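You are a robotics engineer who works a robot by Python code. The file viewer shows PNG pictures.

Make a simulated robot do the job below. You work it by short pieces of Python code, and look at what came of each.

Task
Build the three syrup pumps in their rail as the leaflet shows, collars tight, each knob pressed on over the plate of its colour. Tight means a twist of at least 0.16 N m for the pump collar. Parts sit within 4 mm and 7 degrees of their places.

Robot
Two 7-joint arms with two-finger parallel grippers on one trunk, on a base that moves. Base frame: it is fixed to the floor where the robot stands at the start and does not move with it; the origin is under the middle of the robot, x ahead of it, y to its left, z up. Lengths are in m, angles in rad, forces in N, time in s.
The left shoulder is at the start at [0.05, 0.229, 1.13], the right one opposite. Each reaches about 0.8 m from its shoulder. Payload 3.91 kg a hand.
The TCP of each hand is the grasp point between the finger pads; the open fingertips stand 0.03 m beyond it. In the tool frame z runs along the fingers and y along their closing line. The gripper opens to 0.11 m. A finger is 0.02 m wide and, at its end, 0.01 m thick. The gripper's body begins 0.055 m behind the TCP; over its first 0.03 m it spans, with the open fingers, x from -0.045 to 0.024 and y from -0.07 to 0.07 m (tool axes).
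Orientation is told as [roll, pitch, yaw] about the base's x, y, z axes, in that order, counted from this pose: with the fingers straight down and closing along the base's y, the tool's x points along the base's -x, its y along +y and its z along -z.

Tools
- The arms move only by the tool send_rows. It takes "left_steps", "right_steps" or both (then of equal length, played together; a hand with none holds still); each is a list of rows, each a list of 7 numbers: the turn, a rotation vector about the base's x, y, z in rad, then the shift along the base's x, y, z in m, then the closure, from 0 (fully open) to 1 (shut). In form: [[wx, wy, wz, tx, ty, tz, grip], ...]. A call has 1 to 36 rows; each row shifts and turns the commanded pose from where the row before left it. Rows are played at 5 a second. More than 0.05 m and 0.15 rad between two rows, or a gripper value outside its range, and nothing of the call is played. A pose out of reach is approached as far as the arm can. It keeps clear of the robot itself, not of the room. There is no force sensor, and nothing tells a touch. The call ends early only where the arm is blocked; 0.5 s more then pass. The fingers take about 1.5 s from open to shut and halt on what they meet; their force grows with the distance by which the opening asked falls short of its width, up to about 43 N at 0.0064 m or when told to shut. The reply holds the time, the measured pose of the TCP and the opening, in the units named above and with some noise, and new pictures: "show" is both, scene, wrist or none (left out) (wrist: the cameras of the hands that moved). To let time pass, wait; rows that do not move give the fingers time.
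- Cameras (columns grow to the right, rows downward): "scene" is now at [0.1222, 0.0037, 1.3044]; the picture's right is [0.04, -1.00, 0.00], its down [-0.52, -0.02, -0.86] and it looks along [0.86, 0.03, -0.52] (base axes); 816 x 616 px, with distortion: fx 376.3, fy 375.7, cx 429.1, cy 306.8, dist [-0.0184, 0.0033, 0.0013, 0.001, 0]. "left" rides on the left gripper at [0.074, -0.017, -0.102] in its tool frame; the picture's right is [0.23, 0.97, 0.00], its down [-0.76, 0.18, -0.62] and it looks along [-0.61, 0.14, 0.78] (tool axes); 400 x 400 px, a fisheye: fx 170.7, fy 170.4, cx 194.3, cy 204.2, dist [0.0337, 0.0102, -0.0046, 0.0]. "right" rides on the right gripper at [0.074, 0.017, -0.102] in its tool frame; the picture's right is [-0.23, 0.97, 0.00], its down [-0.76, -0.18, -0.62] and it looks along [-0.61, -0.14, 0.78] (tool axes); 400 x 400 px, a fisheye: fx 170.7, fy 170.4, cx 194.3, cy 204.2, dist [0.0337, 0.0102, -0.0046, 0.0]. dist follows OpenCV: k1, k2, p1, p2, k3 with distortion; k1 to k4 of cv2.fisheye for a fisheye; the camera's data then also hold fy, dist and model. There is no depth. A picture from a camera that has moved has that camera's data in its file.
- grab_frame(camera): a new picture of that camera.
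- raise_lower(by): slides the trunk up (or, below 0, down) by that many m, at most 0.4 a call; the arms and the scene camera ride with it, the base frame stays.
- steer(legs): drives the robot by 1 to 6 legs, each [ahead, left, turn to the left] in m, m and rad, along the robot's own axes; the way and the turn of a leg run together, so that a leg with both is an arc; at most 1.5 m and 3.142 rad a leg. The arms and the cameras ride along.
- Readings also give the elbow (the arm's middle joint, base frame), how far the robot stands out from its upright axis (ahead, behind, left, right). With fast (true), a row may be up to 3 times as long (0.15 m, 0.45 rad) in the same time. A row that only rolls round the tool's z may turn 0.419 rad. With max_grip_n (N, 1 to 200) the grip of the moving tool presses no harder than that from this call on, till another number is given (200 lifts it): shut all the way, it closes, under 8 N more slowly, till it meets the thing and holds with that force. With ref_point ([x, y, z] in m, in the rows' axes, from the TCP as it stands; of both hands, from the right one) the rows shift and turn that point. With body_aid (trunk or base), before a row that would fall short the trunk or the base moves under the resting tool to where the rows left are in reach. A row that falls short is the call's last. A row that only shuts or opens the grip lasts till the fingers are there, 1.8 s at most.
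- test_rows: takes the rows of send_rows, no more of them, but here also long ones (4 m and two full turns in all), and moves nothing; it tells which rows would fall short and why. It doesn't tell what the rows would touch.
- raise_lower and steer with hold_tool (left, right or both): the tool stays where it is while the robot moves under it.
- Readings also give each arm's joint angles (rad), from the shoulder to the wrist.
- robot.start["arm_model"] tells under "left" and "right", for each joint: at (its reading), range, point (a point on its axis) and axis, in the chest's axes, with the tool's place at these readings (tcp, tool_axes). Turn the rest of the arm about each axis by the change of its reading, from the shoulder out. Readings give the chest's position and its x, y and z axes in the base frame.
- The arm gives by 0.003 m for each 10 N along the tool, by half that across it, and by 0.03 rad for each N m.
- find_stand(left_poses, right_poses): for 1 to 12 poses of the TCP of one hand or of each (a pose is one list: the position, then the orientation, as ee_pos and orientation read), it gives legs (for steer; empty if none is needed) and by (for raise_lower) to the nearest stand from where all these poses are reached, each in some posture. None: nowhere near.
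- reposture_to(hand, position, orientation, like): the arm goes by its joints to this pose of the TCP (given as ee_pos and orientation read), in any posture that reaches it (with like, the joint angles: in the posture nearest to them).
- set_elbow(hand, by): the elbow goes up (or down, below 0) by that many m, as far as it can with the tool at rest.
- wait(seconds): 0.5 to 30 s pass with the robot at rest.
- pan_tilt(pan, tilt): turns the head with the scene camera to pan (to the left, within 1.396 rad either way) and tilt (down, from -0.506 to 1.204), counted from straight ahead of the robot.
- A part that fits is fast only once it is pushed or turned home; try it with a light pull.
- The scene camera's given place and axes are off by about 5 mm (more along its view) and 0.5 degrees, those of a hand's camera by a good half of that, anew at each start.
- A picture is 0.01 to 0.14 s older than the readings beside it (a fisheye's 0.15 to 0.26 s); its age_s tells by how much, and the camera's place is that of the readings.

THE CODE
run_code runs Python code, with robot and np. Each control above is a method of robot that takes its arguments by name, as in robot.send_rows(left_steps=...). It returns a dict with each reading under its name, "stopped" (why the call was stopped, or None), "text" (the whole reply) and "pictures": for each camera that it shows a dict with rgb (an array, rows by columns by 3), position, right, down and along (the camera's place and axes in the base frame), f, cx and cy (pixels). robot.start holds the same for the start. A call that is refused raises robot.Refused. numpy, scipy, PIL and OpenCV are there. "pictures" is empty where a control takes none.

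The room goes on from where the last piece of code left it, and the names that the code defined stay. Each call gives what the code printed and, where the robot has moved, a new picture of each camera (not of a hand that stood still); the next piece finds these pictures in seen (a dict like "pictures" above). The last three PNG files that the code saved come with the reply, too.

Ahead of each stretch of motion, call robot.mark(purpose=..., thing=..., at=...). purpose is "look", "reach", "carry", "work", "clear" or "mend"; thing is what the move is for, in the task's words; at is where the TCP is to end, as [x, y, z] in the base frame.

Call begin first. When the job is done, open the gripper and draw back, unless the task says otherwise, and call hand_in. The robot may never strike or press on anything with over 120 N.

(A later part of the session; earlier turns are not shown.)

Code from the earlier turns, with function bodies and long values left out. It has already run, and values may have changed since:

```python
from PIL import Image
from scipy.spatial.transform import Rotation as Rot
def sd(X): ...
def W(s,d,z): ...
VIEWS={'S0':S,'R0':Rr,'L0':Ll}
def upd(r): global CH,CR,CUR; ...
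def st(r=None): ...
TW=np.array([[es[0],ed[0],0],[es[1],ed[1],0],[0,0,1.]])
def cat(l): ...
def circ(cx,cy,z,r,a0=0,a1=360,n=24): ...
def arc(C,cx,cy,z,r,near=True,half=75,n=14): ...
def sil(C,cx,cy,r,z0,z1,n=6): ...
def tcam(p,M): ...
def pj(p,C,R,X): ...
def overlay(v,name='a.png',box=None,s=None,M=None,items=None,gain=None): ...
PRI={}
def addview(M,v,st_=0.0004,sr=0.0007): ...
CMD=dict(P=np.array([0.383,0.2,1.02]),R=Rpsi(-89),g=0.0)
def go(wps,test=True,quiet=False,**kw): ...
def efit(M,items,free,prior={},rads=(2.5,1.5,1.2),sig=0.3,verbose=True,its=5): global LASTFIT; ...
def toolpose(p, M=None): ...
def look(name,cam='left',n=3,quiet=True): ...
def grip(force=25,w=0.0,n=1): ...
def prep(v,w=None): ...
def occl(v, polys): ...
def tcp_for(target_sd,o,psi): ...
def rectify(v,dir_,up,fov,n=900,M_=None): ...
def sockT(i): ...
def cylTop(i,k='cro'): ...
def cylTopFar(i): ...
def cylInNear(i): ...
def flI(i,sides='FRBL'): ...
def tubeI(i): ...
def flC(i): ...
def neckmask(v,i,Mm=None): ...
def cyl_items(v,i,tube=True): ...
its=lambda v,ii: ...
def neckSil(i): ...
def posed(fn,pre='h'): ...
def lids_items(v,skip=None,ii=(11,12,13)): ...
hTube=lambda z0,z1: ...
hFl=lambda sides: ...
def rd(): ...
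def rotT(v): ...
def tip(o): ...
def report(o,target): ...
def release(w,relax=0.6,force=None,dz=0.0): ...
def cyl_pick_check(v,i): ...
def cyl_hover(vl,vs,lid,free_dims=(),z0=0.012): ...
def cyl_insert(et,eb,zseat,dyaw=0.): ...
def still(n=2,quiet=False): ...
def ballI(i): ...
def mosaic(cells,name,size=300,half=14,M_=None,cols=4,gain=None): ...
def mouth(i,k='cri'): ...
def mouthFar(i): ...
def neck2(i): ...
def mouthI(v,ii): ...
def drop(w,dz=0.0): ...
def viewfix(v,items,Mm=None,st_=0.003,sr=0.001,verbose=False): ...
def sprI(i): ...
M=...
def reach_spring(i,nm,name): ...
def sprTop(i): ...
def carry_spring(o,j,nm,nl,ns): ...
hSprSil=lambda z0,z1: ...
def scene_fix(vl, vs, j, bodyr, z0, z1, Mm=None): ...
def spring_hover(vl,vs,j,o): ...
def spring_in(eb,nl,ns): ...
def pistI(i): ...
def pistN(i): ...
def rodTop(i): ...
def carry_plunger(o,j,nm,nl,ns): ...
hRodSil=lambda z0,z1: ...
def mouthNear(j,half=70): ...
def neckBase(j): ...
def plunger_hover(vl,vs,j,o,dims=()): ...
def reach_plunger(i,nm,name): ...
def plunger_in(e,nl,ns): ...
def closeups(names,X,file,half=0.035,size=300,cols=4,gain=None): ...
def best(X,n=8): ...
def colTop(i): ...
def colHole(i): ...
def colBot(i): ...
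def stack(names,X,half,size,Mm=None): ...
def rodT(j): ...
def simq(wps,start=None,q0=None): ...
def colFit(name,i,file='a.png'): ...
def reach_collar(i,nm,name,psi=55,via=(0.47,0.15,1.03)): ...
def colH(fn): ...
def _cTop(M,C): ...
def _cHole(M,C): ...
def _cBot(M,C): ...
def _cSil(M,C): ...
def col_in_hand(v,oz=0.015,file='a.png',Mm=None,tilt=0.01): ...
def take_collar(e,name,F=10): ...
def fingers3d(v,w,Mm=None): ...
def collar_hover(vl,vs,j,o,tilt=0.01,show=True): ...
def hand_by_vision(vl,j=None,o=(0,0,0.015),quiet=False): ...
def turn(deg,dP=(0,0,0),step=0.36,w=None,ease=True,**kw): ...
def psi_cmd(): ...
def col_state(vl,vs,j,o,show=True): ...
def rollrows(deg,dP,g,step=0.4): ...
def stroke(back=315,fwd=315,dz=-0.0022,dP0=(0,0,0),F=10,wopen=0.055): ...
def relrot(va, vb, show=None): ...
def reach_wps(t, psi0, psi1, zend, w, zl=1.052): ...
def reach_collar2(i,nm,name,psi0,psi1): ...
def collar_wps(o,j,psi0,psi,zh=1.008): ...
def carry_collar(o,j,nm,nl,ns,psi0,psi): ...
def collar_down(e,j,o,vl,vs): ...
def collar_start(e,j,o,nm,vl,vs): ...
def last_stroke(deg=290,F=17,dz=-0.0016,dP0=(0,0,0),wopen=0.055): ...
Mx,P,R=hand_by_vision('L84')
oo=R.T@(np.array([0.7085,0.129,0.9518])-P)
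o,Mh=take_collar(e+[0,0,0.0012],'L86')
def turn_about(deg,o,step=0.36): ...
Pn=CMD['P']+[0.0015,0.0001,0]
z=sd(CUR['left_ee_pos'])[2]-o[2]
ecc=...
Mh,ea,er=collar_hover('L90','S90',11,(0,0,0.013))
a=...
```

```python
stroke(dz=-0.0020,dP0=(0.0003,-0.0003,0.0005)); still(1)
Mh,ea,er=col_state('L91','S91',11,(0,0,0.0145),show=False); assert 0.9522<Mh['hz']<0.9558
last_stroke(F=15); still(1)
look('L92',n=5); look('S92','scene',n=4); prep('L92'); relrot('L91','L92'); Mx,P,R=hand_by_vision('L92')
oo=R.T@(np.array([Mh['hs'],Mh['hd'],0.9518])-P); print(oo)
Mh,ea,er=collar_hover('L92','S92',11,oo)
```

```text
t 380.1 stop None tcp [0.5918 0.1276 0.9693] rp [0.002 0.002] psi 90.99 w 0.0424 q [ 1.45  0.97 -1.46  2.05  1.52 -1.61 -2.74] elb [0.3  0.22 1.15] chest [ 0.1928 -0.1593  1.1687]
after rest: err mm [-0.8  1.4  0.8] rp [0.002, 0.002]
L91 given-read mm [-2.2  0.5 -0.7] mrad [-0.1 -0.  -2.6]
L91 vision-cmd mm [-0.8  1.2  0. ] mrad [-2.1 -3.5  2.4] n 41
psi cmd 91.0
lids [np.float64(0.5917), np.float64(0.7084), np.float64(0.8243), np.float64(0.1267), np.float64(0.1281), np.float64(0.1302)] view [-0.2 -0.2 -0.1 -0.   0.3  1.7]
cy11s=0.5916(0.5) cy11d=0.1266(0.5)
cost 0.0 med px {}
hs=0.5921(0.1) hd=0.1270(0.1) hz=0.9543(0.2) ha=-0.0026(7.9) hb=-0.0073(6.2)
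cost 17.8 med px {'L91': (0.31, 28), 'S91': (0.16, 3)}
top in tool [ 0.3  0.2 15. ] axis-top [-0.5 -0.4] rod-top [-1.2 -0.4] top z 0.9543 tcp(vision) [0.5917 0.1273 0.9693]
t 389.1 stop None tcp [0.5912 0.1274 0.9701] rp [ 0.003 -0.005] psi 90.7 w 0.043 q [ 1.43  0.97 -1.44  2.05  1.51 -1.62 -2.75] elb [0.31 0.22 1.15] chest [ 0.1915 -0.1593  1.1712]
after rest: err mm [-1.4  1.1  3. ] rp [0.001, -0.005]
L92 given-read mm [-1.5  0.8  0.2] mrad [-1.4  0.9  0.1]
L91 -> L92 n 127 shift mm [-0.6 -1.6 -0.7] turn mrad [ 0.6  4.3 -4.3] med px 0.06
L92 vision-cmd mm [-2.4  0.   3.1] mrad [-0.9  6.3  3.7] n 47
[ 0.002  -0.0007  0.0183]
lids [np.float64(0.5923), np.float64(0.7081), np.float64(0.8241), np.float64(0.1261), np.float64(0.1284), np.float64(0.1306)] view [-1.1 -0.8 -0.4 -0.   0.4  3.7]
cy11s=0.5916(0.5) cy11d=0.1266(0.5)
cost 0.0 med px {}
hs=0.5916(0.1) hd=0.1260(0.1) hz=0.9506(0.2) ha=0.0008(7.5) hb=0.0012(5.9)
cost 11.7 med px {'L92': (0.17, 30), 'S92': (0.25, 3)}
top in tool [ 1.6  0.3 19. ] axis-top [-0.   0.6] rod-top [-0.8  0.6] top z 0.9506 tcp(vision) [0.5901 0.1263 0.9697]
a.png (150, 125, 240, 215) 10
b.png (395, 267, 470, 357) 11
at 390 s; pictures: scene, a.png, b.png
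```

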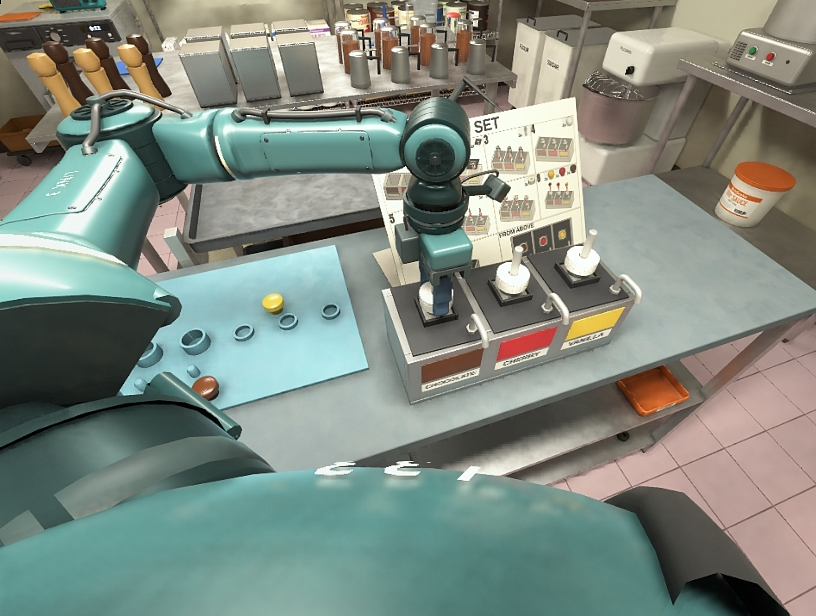

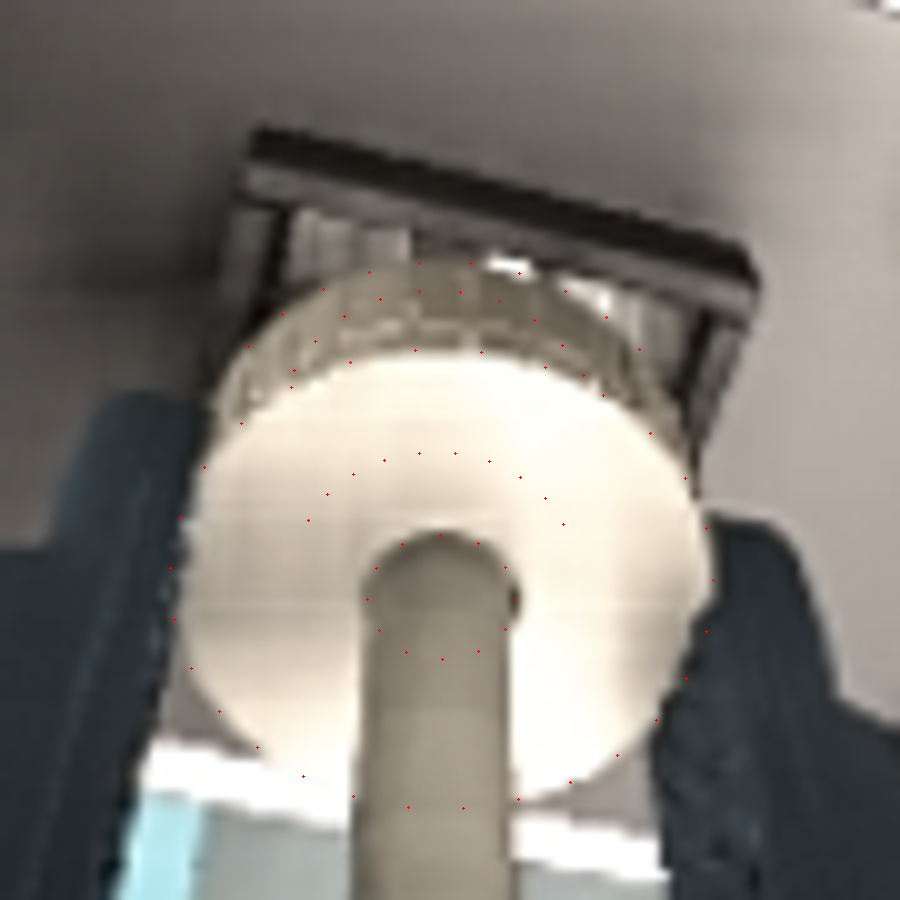

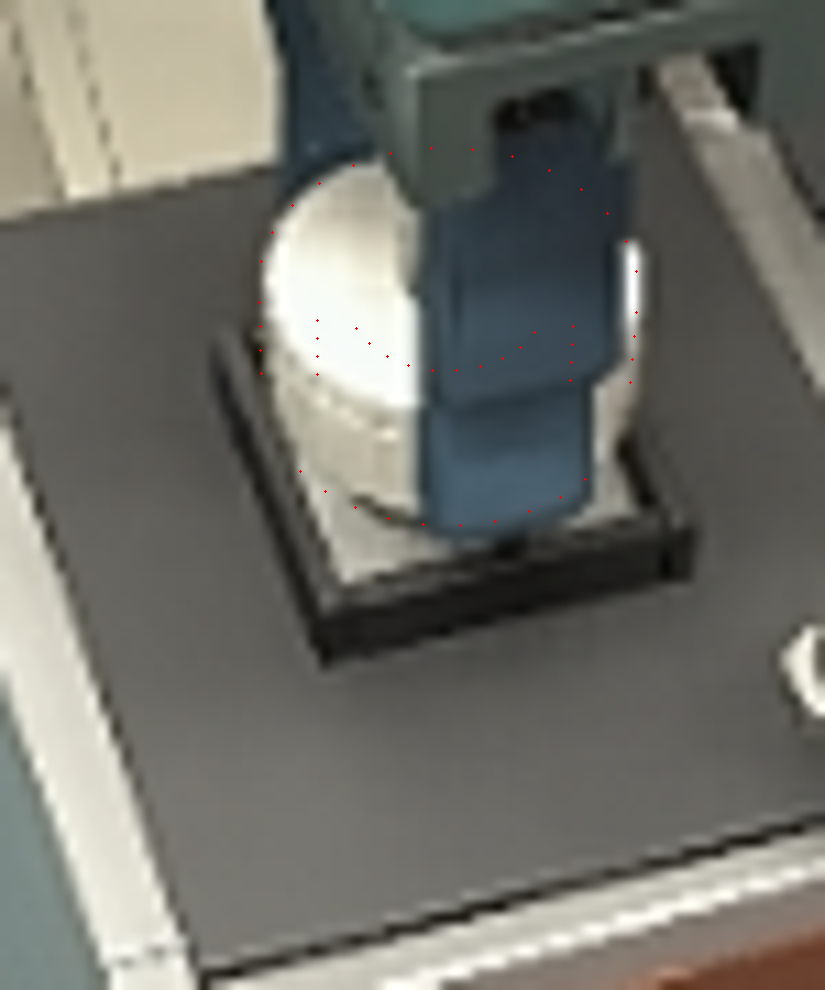

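```python
rows=[[0,0,float(np.radians(a)),0,0,0,1.0] for a in (-2,-3,-2,0)]
print(robot.test_rows(left_steps=rows)['text'])
r=upd(robot.send_rows(left_steps=rows)); CMD['R']=Rot.from_rotvec([0,0,np.radians(-7)]).as_matrix()@CMD['R']; st(); still(1)
look('L93',n=5); look('S93','scene',n=4); prep('L93'); Mx,P,R=hand_by_vision('L93'); print('psi cmd',psi_cmd(),CUR['left_joint angles'],VIEWS['L92']['read']['left_joint angles'])
a=np.concatenate([np.array(Image.fromarray(VIEWS[v]['rgb']).crop((160,135,230,200)).resize((560,520),Image.BICUBIC)) for v in ('L92','L93')],1); Image.fromarray(a).save('a.png')
```

```text
every row is in reach
t 391.0 stop None tcp [0.5914 0.1275 0.9699] rp [0.003 0.   ] psi 85.09 w 0.0428 q [ 1.43  0.97 -1.44  2.05  1.51 -1.62 -2.85] elb [0.31 0.22 1.15] chest [ 0.1912 -0.1593  1.1713]
after rest: err mm [-1.2  1.3  2.9] rp [0.003, 0.0]
L93 given-read mm [-1.7  1.6  0.3] mrad [ 1.4 -1.1  1.4]
L93 vision-cmd mm [-2.1  0.4  2.9] mrad [-3.4  2.4 21.9] n 42
psi cmd 84.0000000000001 [1.428, 0.967, -1.442, 2.054, 1.506, -1.618, -2.852] [1.429, 0.965, -1.445, 2.056, 1.508, -1.618, -2.747]
at 391 s; pictures: scene, left, a.png
```

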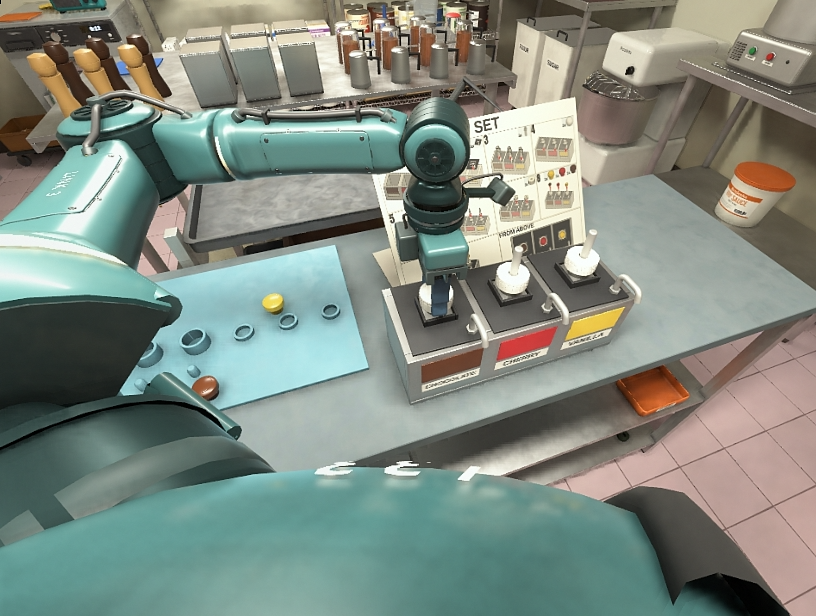

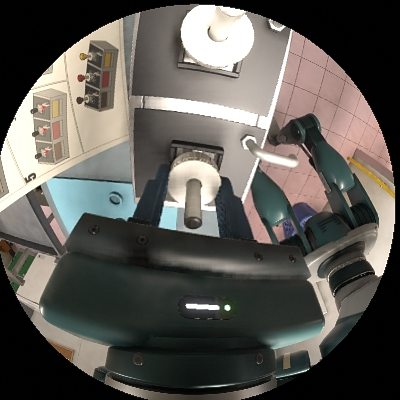

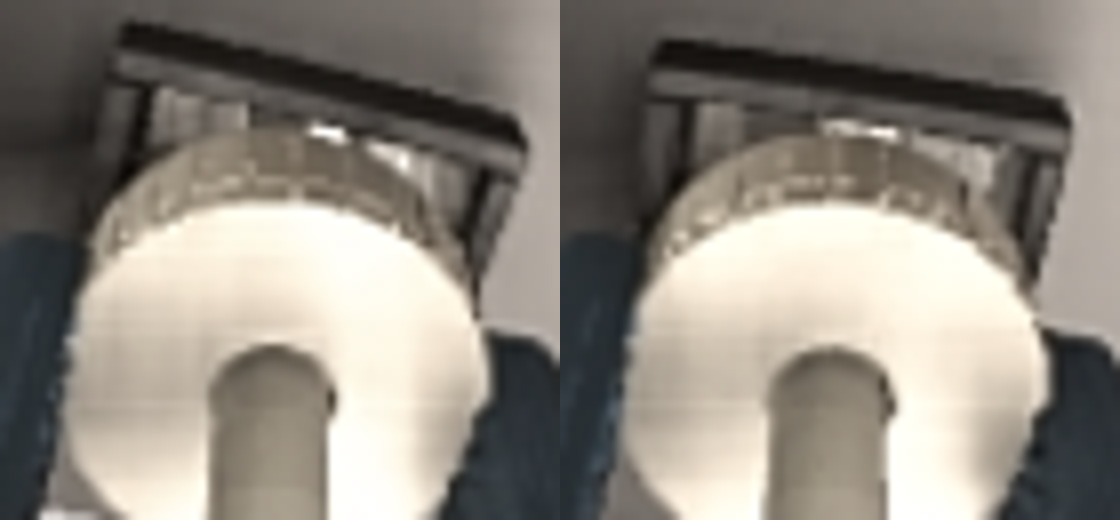

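```python
robot.mark(purpose='clear',thing='collar 3',at=W(CMD['P'][0],CMD['P'][1],1.05).tolist())
drop(0.056); look('L94',n=5); look('S94','scene',n=4); prep('L94'); relrot('L93','L94'); Mx,P,R=hand_by_vision('L94')
oo=R.T@(np.array([0.5916,0.1263,0.9518])-P); print(oo)
Mh,ea,er=collar_hover('L94','S94',11,oo,show=False)
X=(0.243,0.166,0.812); closeups(['L62','L63','L38','L42','L46','L58','L23','L18','L26','L54','S61','S94'],X,'a.png',half=0.03)
X=(0.3486,0.3113,0.812); closeups(['L4','L5','L9','L35','L32','L54','L58','L76','S61','S94','S4','S1'],X,'b.png',half=0.03)
X=(0.045,0.428,0.812); closeups(['L85','L86','L14','L15','L13','L76','S0','S1'],X,'c.png',half=0.03)
```

```text
t 392.3 stop None tcp [0.5903 0.1266 0.9688] rp [0.003 0.001] psi 84.0 w 0.0556 q [ 1.43  0.97 -1.44  2.05  1.5  -1.62 -2.87] elb [0.3  0.22 1.14] chest [ 0.1917 -0.1593  1.1712]
L94 given-read mm [-0.8  0.5 -0.7] mrad [-0.  -3.7  0. ]
L93 -> L94 n 150 shift mm [ 0.2 -1.5 -1.2] turn mrad [  0.1   0.2 -16.9] med px 0.06
L94 vision-cmd mm [-2.3  0.2  2.5] mrad [-2.2  2.9  4.9] n 46
[ 0.0013 -0.0001  0.0176]
lids [np.float64(0.5922), np.float64(0.7081), np.float64(0.8241), np.float64(0.126), np.float64(0.1284), np.float64(0.1306)] view [-0.1 -0.   0.2  0.2  0.9  3.3]
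cy11s=0.5916(0.5) cy11d=0.1266(0.5)
cost 0.0 med px {}
hs=0.5915(0.1) hd=0.1259(0.1) hz=0.9512(0.2) ha=-0.0010(7.0) hb=0.0042(5.7)
cost 13.7 med px {'L94': (0.17, 38), 'S94': (0.37, 3)}
top in tool [ 1.4  0.3 17.9] axis-top [0.  0.7] rod-top [-0.7  0.8] top z 0.9512 tcp(vision) [0.5901 0.1264 0.9691]
at 392 s; pictures: scene, left, a.png, b.png, c.png
```

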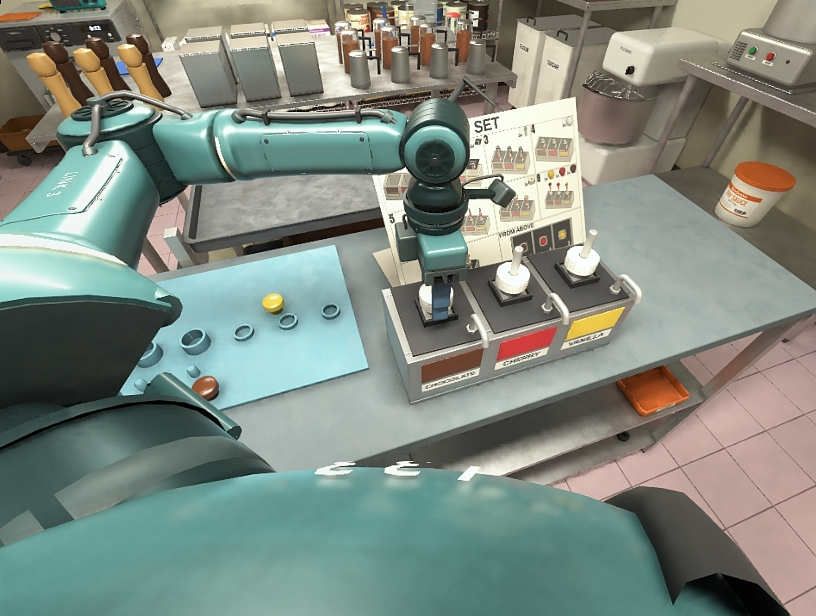

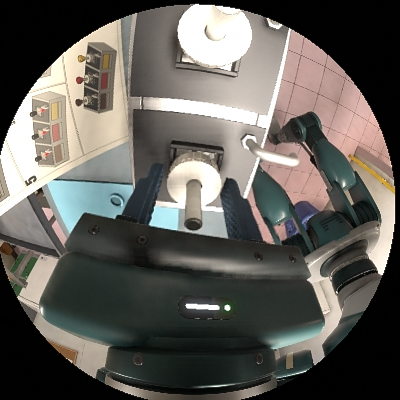

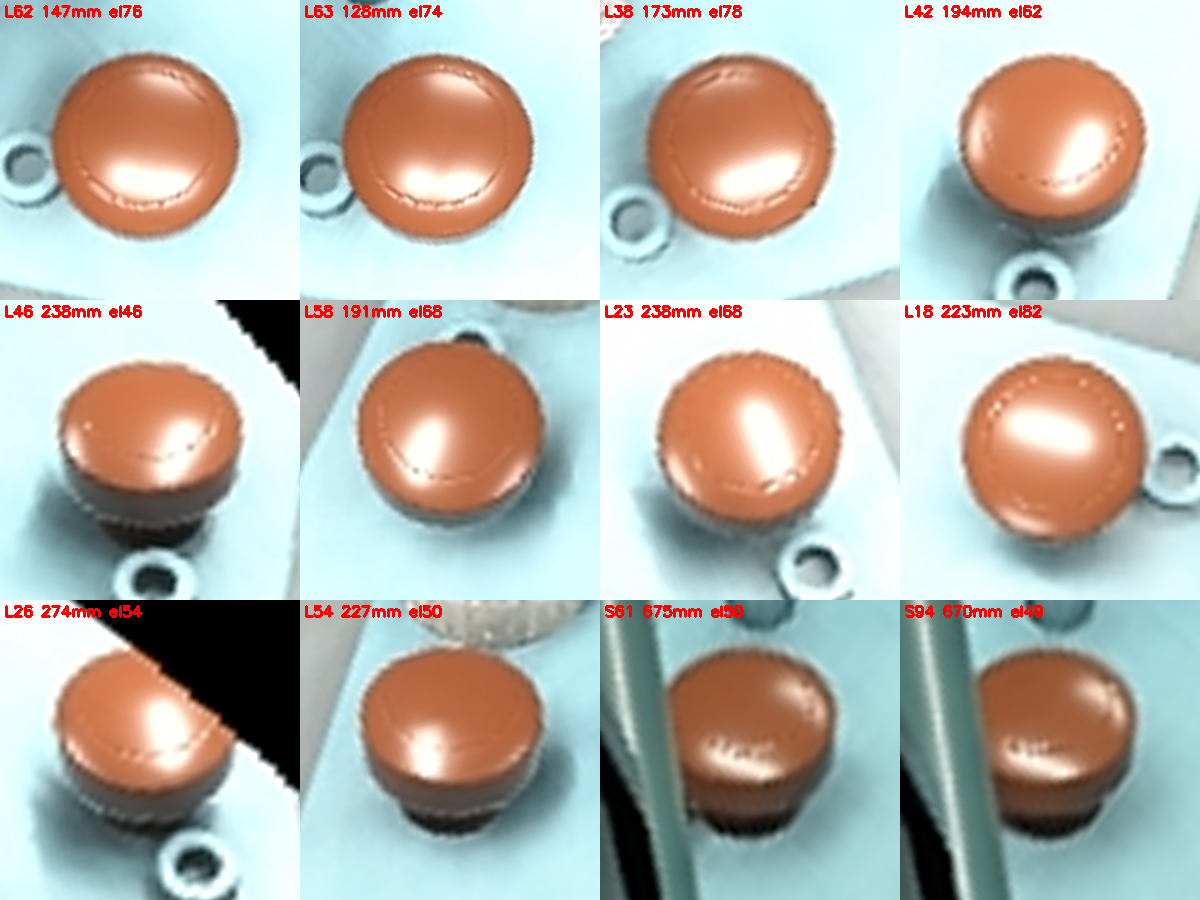

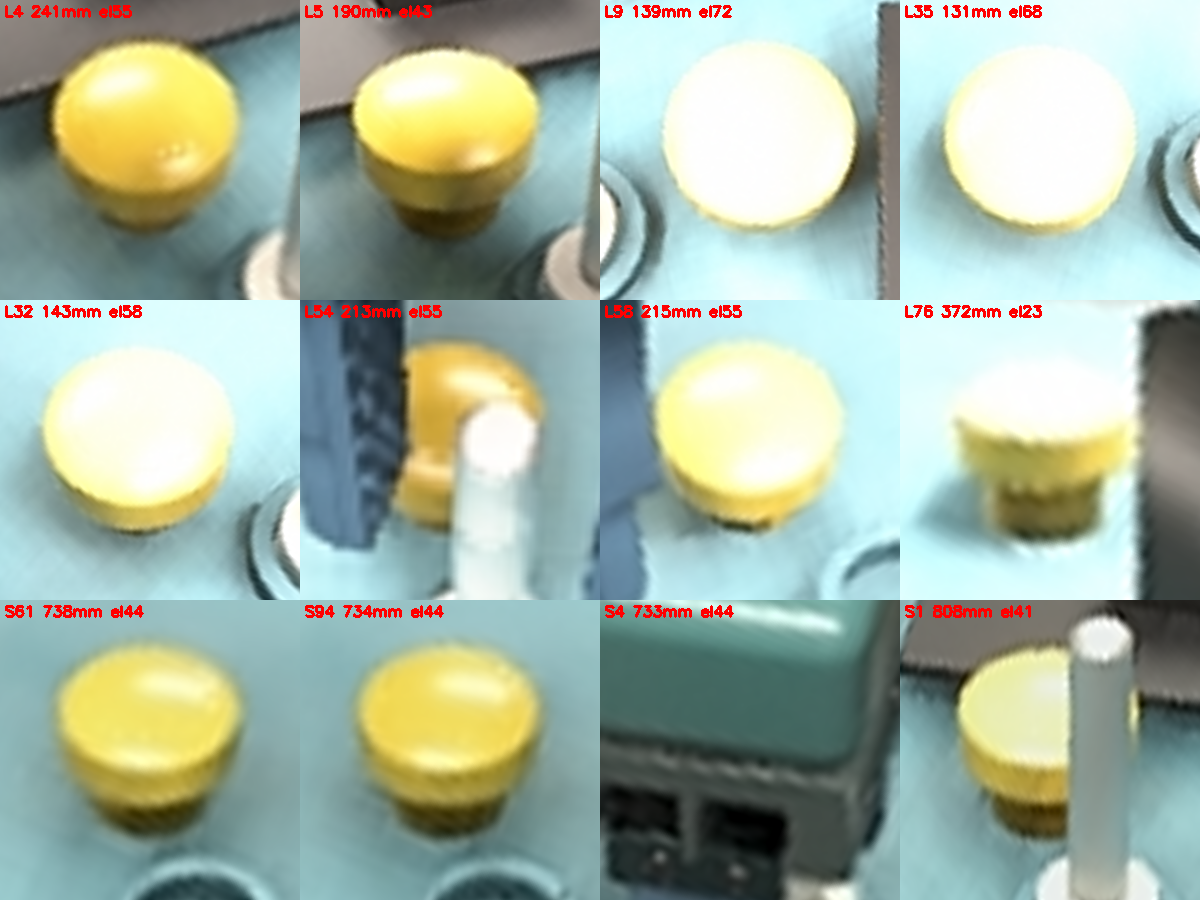

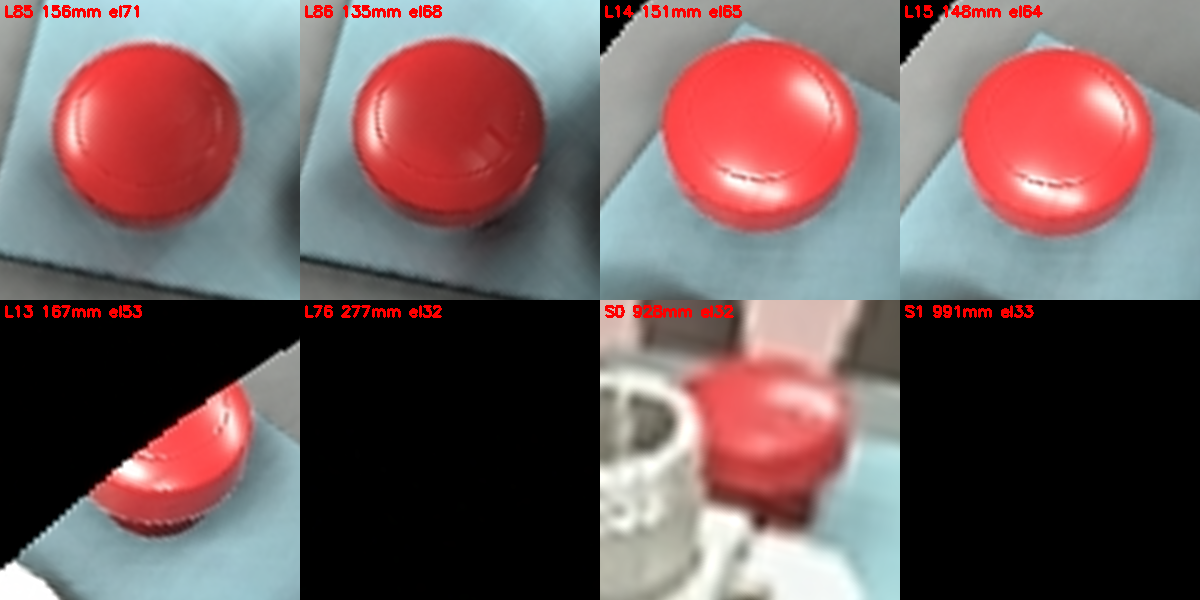

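```python
M.update(k1r=0.0178,k1z=0.025,k2r=0.016,k2z=0.0145,k3r=0.012,kbz=0.7963)
def _kTop(M,C): return circ(0,0,M['k1z'],M['k1r'],0,360,24)
def _kTopF(M,C): return arc(C,0,0,M['k1z'],M['k1r'],False,95,16)
def _kTopN(M,C): return arc(C,0,0,M['k1z'],M['k1r'],True,60,8)
def _kLow(M,C): return arc(C,0,0,M['k2z'],M['k2r'],True,55,10)
def _kBot(M,C): return arc(C,0,0,0,M['k3r'],True,45,8)
def _kStem(M,C): return sil(C,0,0,M['k3r'],0.001,0.004,2)
def onTray(k,fn):
    def f(M,C):
        P=np.array([M[k+'s'],M[k+'d'],M['kbz']]); X,T=fn(M,C-P); return X+P,T
    return f
I=[]
for v in ['L62','L63','L38','L18']: I+=[(v,onTray('kb',_kTop),{})]
for v in ['L42','L46','L58','L23','L54']: I+=[(v,onTray('kb',_kTopF),{}),(v,onTray('kb',_kTopN),{}),(v,onTray('kb',_kLow),{})]
for v in ['L46','L54']: I+=[(v,onTray('kb',_kBot),{})]
for v in ['L4','L5','L32','L35','L9','L58']: I+=[(v,onTray('ky',_kTopF),{}),(v,onTray('ky',_kTopN),{}),(v,onTray('ky',_kLow),{})]
for v in ['L4','L5']: I+=[(v,onTray('ky',_kBot),{})]
for v in ['L85','L86','L14','L15']: I+=[(v,onTray('kr',_kTopF),{}),(v,onTray('kr',_kLow),{})]
I+=[('L76',onTray('ky',f),{}) for f in (_kLow,_kBot,_kStem)]
I+=[(v,f(i),{}) for v,i in (('L62',2),('L63',2),('L38',2),('L42',2),('L46',2),('L58',2),('L23',2),('L18',2),('L85',3),('L14',3),('L15',3),('L76',1)) for f in (colTop,colHole)]
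Mx=dict(M); fv=[]
for v in set(i[0] for i in I): fv+=addview(Mx,v,0.0008,0.0015)
ks=['kbs','kbd','kys','kyd','krs','krd','k1r','k1z','k2r','k2z','k3r']
Mx=efit(Mx,I,ks+fv,dict(PRI,**{k:0.002 for k in ks}),rads=(3,2,1.3),verbose=False); print({k:round(Mx[k],4) for k in ks})
allk=lambda k:(lambda M,C: cat([onTray(k,f)(M,C) for f in (_kTop,_kLow,_kBot)]))
mosaic([(v,allk('kb')) for v in ['L62','L42','L46','L54']]+[(v,allk('ky')) for v in ['L4','L5','L32','L76']]+[(v,allk('kr')) for v in ['L85','L86','L14','L15']],'a.png',half=27,M_=Mx)
```

```text
{'kbs': np.float64(0.2416), 'kbd': np.float64(0.1656), 'kys': np.float64(0.3478), 'kyd': np.float64(0.312), 'krs': np.float64(0.0463), 'krd': np.float64(0.4281), 'k1r': np.float64(0.0178), 'k1z': np.float64(0.0257), 'k2r': np.float64(0.0172), 'k2z': np.float64(0.0146), 'k3r': np.float64(0.0115)}
at 392 s; pictures: a.png
```

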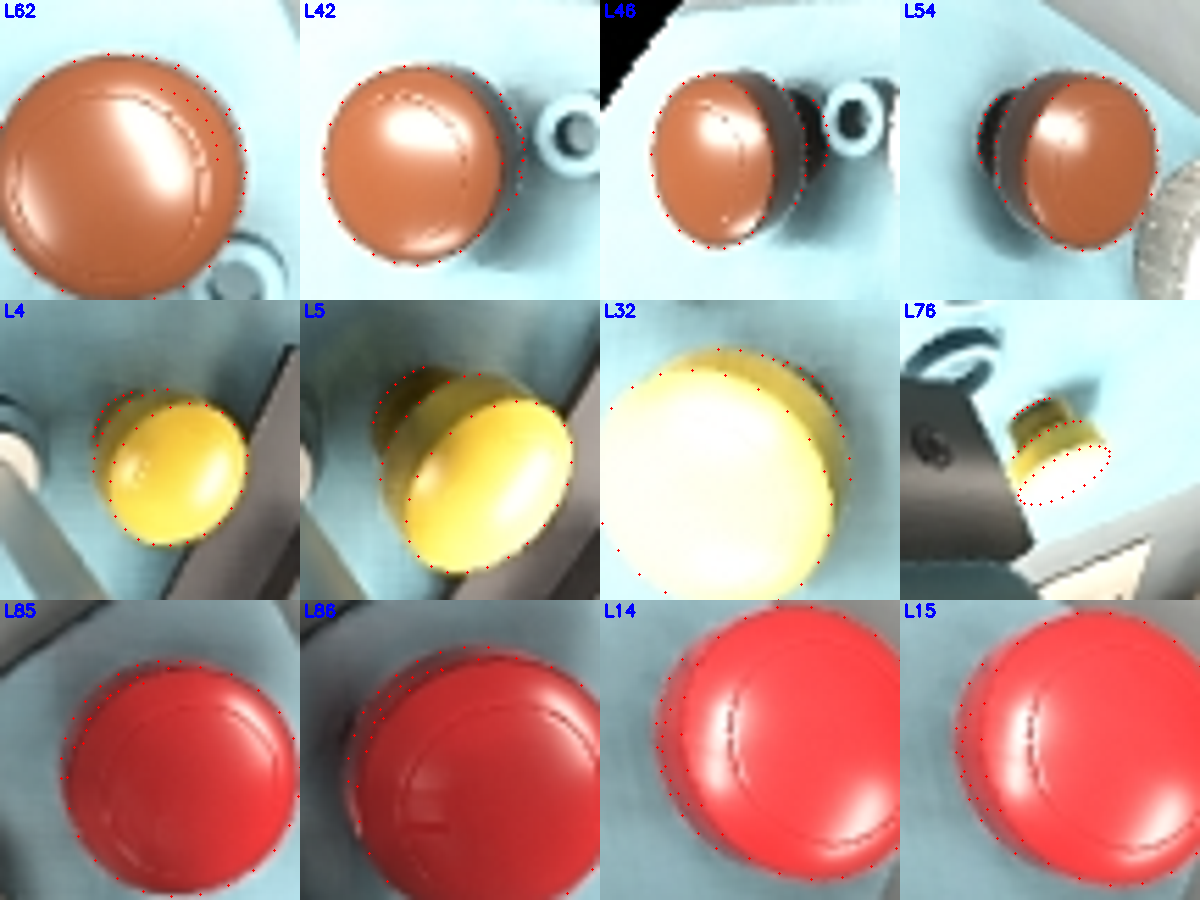

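```python
for k in ks: M[k]=Mx[k]
def knobFit(name,k,file='a.png'):
    I=[(name,onTray(k,_kTopF),{}),(name,onTray(k,_kLow),{})]
    Mx=efit(M,I,[k+'s',k+'d'],{},rads=(4,2,1.2))
    Mx=efit(Mx,I+[(name,onTray(k,_kTopN),{})],[k+'s',k+'d','kbz'],{'kbz':0.0007},rads=(1.5,1.2))
    P_,R_=toolpose(VIEWS[name]); X=np.array([Mx[k+'s'],Mx[k+'d'],Mx['kbz']]); o=R_.T@(X-P_); print('foot in tool mm',(o*1e3).round(1),'foot-tcp',((X-P_)*1e3).round(1))
    overlay(name,file,(140,120,250,220),8); return X-P_,o
def reach_knob(k,nm,name,psi0,psi1,zl=1.052):
    t=np.array([M[k+'s'],M[k+'d']])+[0.0008,0.0]
    wps=reach_wps(t,psi0,psi1,0.862,0.05,zl); rows,Q=simq(wps); print(len(rows),'q7',Q[:,6].min().round(2),Q[:,6].max().round(2),Q[-1].round(2)); assert np.abs(Q[1:,6]).max()<2.9 and Q[:,7].max()<1e-3
    robot.mark(purpose='reach',thing=nm,at=W(t[0],t[1],0.835).tolist())
    go(wps); still(); look(name); prep(name)
    return knobFit(name,k)
e,o=reach_knob('ky','yellow knob','L95',-276,-160)
look('S95','scene',n=6)
```

```text
19 q7 -2.86 -1.77 [ 1.25  1.61 -1.64  1.76  1.51 -1.18 -1.77  0.  ]
rows 19 cmd [0.3486 0.312  0.862 ] err mm [-1.2 -0.7  1.8]
t 396.6 stop None tcp [0.3474 0.3113 0.8638] rp [ 0.    -0.001] psi -160.19 w 0.0499 q [ 1.14  1.61 -1.54  1.76  1.52 -1.18 -1.77] elb [0.12 0.15 1.17] chest [ 0.1917 -0.1592  1.1712]
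after rest: err mm [-1.4 -0.9  2. ] rp [0.0, -0.001]
L95 given-read mm [ 0.3 -0.7 -1. ] mrad [ 2.1 -3.7  0.9]
kys=0.3476(0.1) kyd=0.3121(0.1)
cost 7.2 med px {'L95': (0.2, 22)}
kys=0.3475(0.2) kyd=0.3121(0.2) kbz=0.7969(0.5)
cost 10.3 med px {'L95': (0.22, 31)}
foot in tool mm [ 1.   0.6 67.1] foot-tcp [  0.3   1.1 -67.1]
a.png (140, 120, 250, 220) 8
at 397 s; pictures: scene, left, a.png
```

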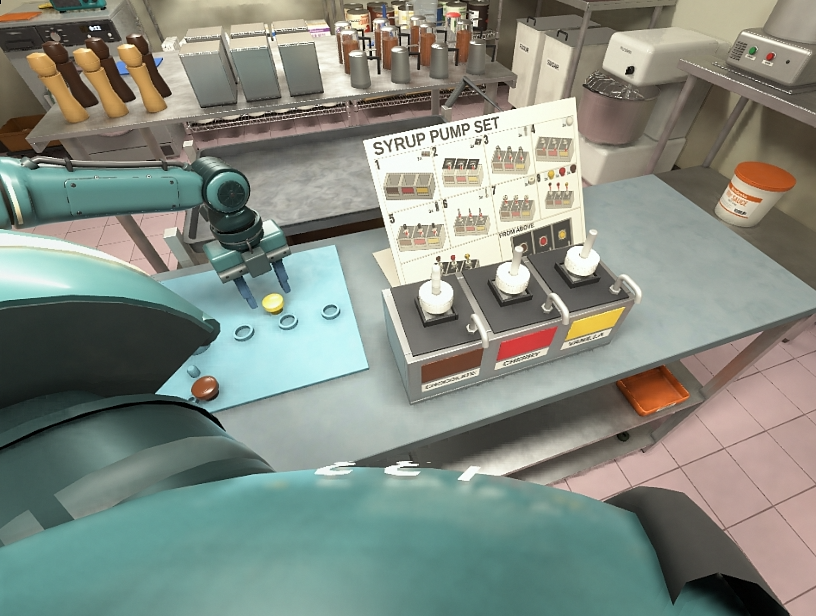

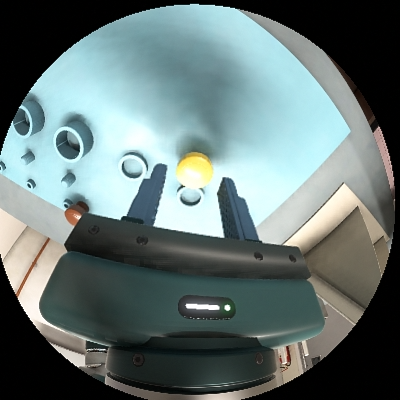

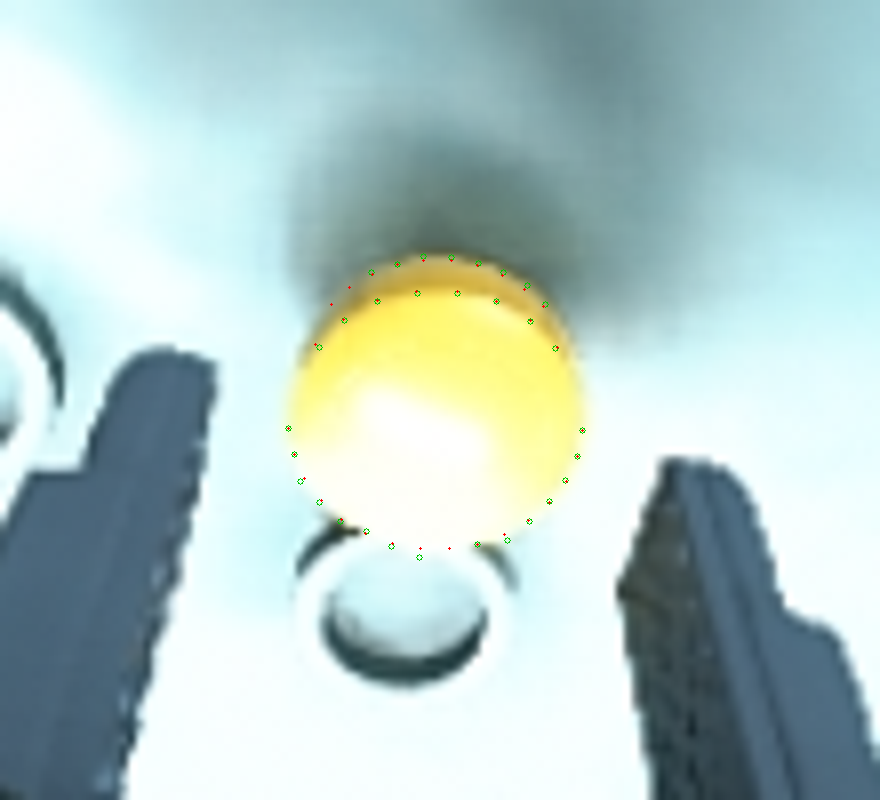

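```python
hkTopF,hkTopN,hkLow,hkBot,hkStem=[posed(f) for f in (_kTopF,_kTopN,_kLow,_kBot,_kStem)]
def knob_in_hand(v,oz=0.038,file='a.png',Mm=None,tilt=0.004):
    Mx=dict(M if Mm is None else Mm); P,R=toolpose(VIEWS[v],Mx); X=P+R@np.array([0,0,oz]); Mx.update(hs=X[0],hd=X[1],hz=X[2],ha=0.,hb=0.)
    I=[(v,hkTopF,{}),(v,hkTopN,{}),(v,hkLow,{})]
    Mx=efit(Mx,I,['hs','hd','hz','ha','hb'],{'hz':0.0006,'ha':tilt,'hb':tilt},rads=(2.5,1.5,1.2))
    o=R.T@(np.array([Mx['hs'],Mx['hd'],Mx['hz']])-P); print('foot in tool mm',(o*1e3).round(1))
    if file: overlay(v,file,(150,135,240,220),9)
    return o,Mx
def take_knob(e,name,F=40):
    Pn=CMD['P']+np.r_[e[:2],e[2]+0.038]
    go([dict(P=Pn+[0,0,0.02],v=0.009,b=0.004),dict(P=Pn,w=0.044,v=0.012)])
    r=grip(F); look(name,n=5); prep(name)
    return knob_in_hand(name)
o,Mh=take_knob(e,'L96')
def rods_fit(views):
    Mx=dict(M); one=lambda uv:np.ones(len(uv)); fv=[]; I0=[]; I=[]
    for v,js in views:
        fv+=addview(Mx,v,0.002,0.002); 
        if v[0]=='L': P,R=toolpose(VIEWS[v]); mk=occl(v,[np.r_[circ(P[0],P[1],P[2]-0.012,0.0235)[0],circ(P[0],P[1],P[2]-0.035,0.0235)[0]]])
        else: mk=one
        I0+=lids_items(v,mk); I+=[(v,rodT(j),{}) for j in js]
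    fl=['l%d%s'%(i,k) for k in 'sd' for i in (11,12,13)]
    Mx=efit(Mx,I0,fv+fl,dict(PRI,**{k:0.0004 for k in fl}),rads=(2.5,1.2),verbose=False)
    ks=['p%d%s'%(j,k) for j in (11,12,13) for k in 'sd']+['rtz']
    return efit(Mx,I,ks,{k:0.002 for k in ks},rads=(3,2,1.2)),ks
M.update(p11s=0.5915,p11d=0.126,p12s=0.7085,p12d=0.129,p13s=0.825,p13d=0.130)
Mr,kr_=rods_fit([('S95',(11,12,13)),('L78',(13,)),('L79',(13,)),('L87',(12,)),('L88',(12,)),('L94',(11,))])
mosaic([(v,rodT(j)) for v,j in (('S95',11),('S95',12),('S95',13),('L94',11),('L87',12),('L88',12),('L78',13),('L79',13))],'b.png',half=18,M_=Mr,gain=2)
```

```text
rows 3 cmd [0.3489 0.3131 0.8329] err mm [-1.4 -1.4  2.5]
t 398.0 stop None tcp [0.3475 0.3117 0.8354] rp [ 0.001 -0.002] psi -160.25 w 0.0438 q [ 1.09  1.58 -1.57  1.72  1.5  -1.1  -1.77] elb [0.13 0.16 1.16] chest [ 0.1918 -0.1592  1.1712]
t 398.6 stop None tcp [0.3474 0.3117 0.8353] rp [ 0.001 -0.002] psi -160.25 w 0.034 q [ 1.09  1.58 -1.57  1.72  1.5  -1.1  -1.77] elb [0.13 0.16 1.16] chest [ 0.1917 -0.1593  1.1712]
L96 given-read mm [ 0.7 -0.8  0.5] mrad [1.  0.1 0.5]
hs=0.3473(0.2) hd=0.3113(0.2) hz=0.7975(0.4) ha=0.0012(3.9) hb=-0.0001(3.9)
cost 10.4 med px {'L96': (0.24, 22)}
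foot in tool mm [-0.3 -0.3 37.8]
a.png (150, 135, 240, 220) 9
p11s=0.5904(0.2) p11d=0.1262(0.1) p12s=0.7083(0.1) p12d=0.1276(0.1) p13s=0.8248(0.1) p13d=0.1295(0.1) rtz=0.9978(0.2)
cost 58.2 med px {'S95': (0.34, 54), 'L78': (0.16, 19), 'L79': (0.11, 20), 'L87': (0.23, 17), 'L88': (0.35, 16), 'L94': (0.22, 11)}
at 399 s; pictures: scene, left, a.png, b.png
```

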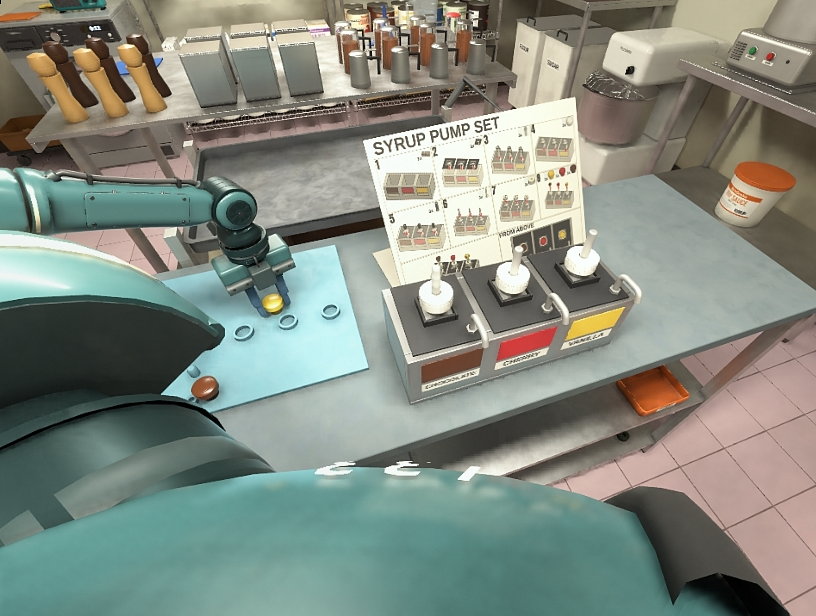

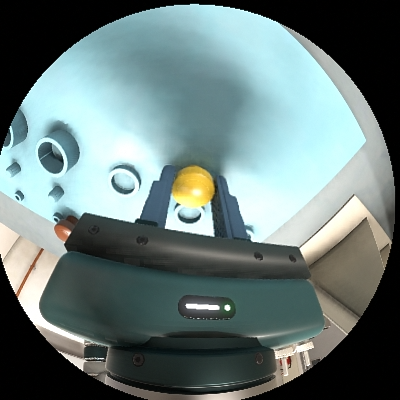

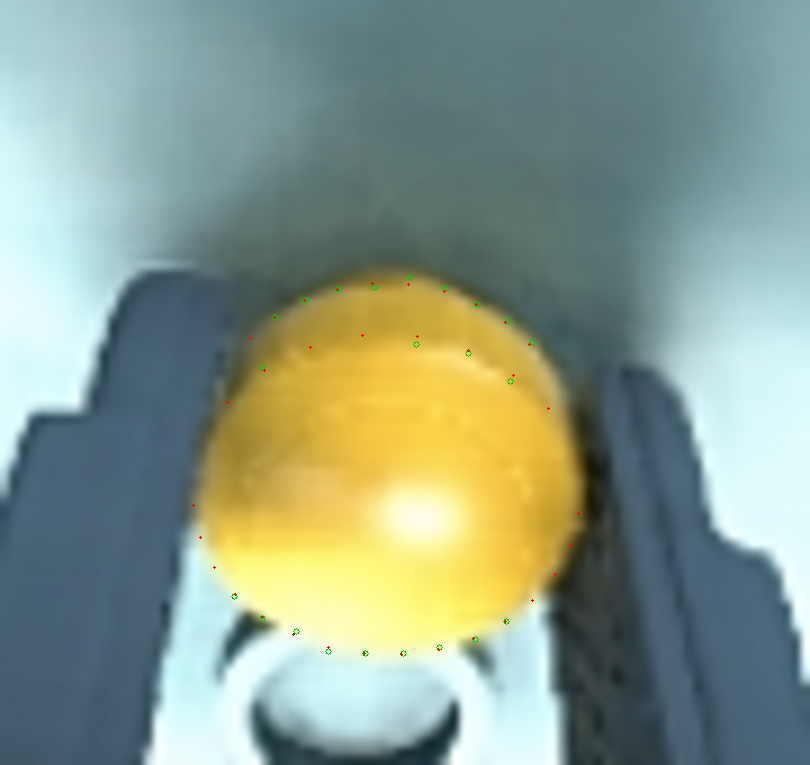

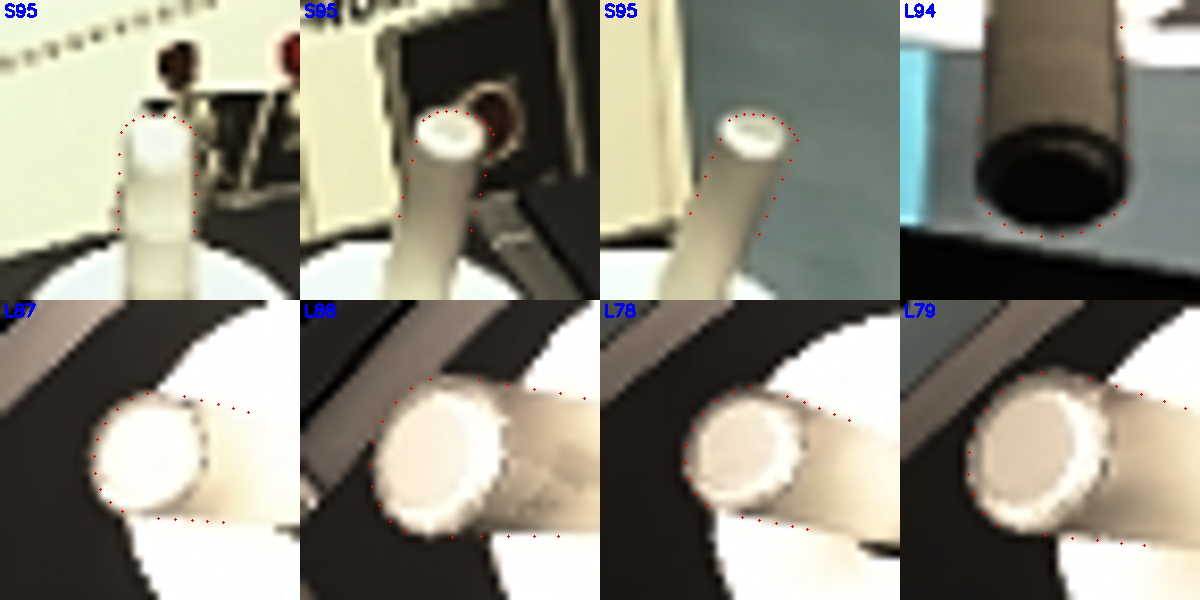

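```python
for k in kr_: M[k]=Mr[k]
def carry_knob(o,j,nm,nl,ns,psi0,psi=1,bias=(0.001,0.0005),zt=1.062):
    t=tcp_for((M['p%ds'%j],M['p%dd'%j]),(o[0],0),psi)+bias; P=CMD['P'].copy()
    pts=[(P[0],P[1],0.93),(0.49,0.14,zt),(t[0],t[1],zt),(t[0],t[1],1.0015+o[2])]
    L=np.linalg.norm(np.diff(np.array([P]+pts[:3]),axis=0),axis=1)*[0.6,1,1]; f=np.r_[0,np.cumsum(L)/L.sum()]; ps=psi0+(psi-psi0)*f
    ex=[dict(b=0.04),dict(b=0.04),dict(b=0.01)]
    wps=[dict(P=pts[i],psi=ps[i+1],rv=(0,0,np.radians(ps[i+1]-ps[i])),**ex[i]) for i in range(3)]+[dict(P=pts[3],v=0.009)]
    rows,Q=simq(wps); print('end',Q[-1].round(2),len(rows)); assert np.abs(Q[:,6]).max()<2.9
    robot.mark(purpose='carry',thing=nm,at=W(t[0],t[1],0.986+o[2]).tolist())
    go(wps); still(); look(nl,n=5); look(ns,'scene',n=4); prep(nl)
def rodLow(j,z0,z1): return lambda M,C: sil(C,M['p%ds'%j],M['p%dd'%j],M['pr'],z0,z1,6)
def knob_hover(vl,vs,j,o,tilt=0.004,show=True,rod=True):
    Mx=dict(M); P,R=toolpose(VIEWS[vl]); w=VIEWS[vl]['w']; zf=P[2]-o[2]
    body=np.r_[circ(P[0],P[1],zf+0.027,0.018)[0],circ(P[0],P[1],zf+0.014,0.0175)[0],circ(P[0],P[1],zf,0.012)[0]]; F=fingers3d(vl,w)
    ml=occl(vl,[body]); ms=occl(vs,[body]+F); mf=occl(vs,F)
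    fv=addview(Mx,vl,0.0012,0.0015)+addview(Mx,vs,0.002,0.002); fl=['l%d%s'%(i,k) for k in 'sd' for i in (11,12,13)]
    Mx=efit(Mx,lids_items(vl,ml)+lids_items(vs,ms),fv+fl,dict(PRI,**{k:0.0004 for k in fl}),rads=(2.5,1.2),verbose=False)
    print('lids',[round(float(Mx[k]),4) for k in fl],'view',(np.array([Mx[vl+'_%d'%i] for i in range(6)])*1e3).round(1))
    ks=['p%ds'%j,'p%dd'%j]
    I1=[(vl,rodLow(j,0.962,0.985),{'mask':ml,'minc':3}),(vs,rodLow(j,0.972,0.992),{'mask':ms,'minc':3})]
    if rod: Mx=efit(Mx,I1,ks,{k:0.0007 for k in ks},rads=(1.5,1.2))
    P,R=toolpose(VIEWS[vl],Mx); X=P+R@np.array(o); Mx.update(hs=X[0],hd=X[1],hz=X[2],ha=0.,hb=0.)
    I=[(vl,hkTopF,{}),(vl,hkTopN,{}),(vl,hkLow,{}),(vs,hkTopF,{'mask':mf}),(vs,hkLow,{'mask':mf}),(vs,hkBot,{'mask':mf})]
    Mx=efit(Mx,I,['hs','hd','hz','ha','hb'],{'hz':0.0006,'ha':tilt,'hb':tilt},rads=(2,1.5,1.2))
    ft=np.array([Mx['hs'],Mx['hd'],Mx['hz']]); L=np.array([Mx[k] for k in ks]); L0=np.array([M[k] for k in ks])
    print('foot in tool',((R.T@(ft-P))*1e3).round(1),'rod-foot',((L-ft[:2])*1e3).round(1),'earlier rod-foot',((L0-ft[:2])*1e3).round(1),'foot z',ft[2].round(4),'tcp(vision)-cmd',((P-VIEWS[vl]['cmd']['P'])*1e3).round(1))
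    if show:
        c=pj(VIEWS[vs],*tcam(VIEWS[vs],Mx),ft[None])[0].astype(int).tolist()
        overlay(vl,'a.png',(150,125,240,215),10,Mx,I+I1); overlay(vs,'b.png',(c[0]-35,c[1]-35,c[0]+35,c[1]+50),11,Mx,I+I1)
    return Mx,L-ft[:2],L0-ft[:2]
carry_knob(o,13,'yellow knob','L97','S97',-160)
Mh,e1,e0=knob_hover('L97','S97',13,o)
```

```text
end [ 1.58  0.18 -1.37  0.98  1.47 -1.75  1.68  0.  ] 26
rows 26 cmd [0.8258 0.1297 1.0393] err mm [-1.7  1.1  1. ]
t 404.2 stop None tcp [0.8242 0.1308 1.0403] rp [-0.001 -0.006] psi 0.63 w 0.034 q [ 1.59  0.19 -1.4   0.99  1.49 -1.73  1.68] elb [0.53 0.14 1.19] chest [ 0.1927 -0.1588  1.1764]
after rest: err mm [-1.8  1.   1.2] rp [-0.001, -0.006]
L97 given-read mm [ 0.1 -0.  -0.7] mrad [ 0.2  1.6 -1.2]
lids [0.5924, 0.708, 0.8241, 0.1257, 0.1287, 0.1307] view [-0.6 -0.8 -0.   0.9 -0.4  4.2]
p13s=0.8241(0.5) p13d=0.1304(0.5)
cost 2.8 med px {'L97': (0.41, 1), 'S97': (0.04, 9)}
hs=0.8235(0.2) hd=0.1297(0.2) hz=1.0039(0.2) ha=0.0000(3.6) hb=-0.0002(3.9)
cost 8.0 med px {'L97': (0.08, 24), 'S97': (0.19, 8)}
foot in tool [ 0.4 -0.3 36.7] rod-foot [0.6 0.7] earlier rod-foot [ 1.3 -0.3] foot z 1.0039 tcp(vision)-cmd [-2.6  0.2  1.3]
a.png (150, 125, 240, 215) 10
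b.png (558, 195, 628, 280) 11
at 405 s; pictures: scene, left, a.png, b.png
```

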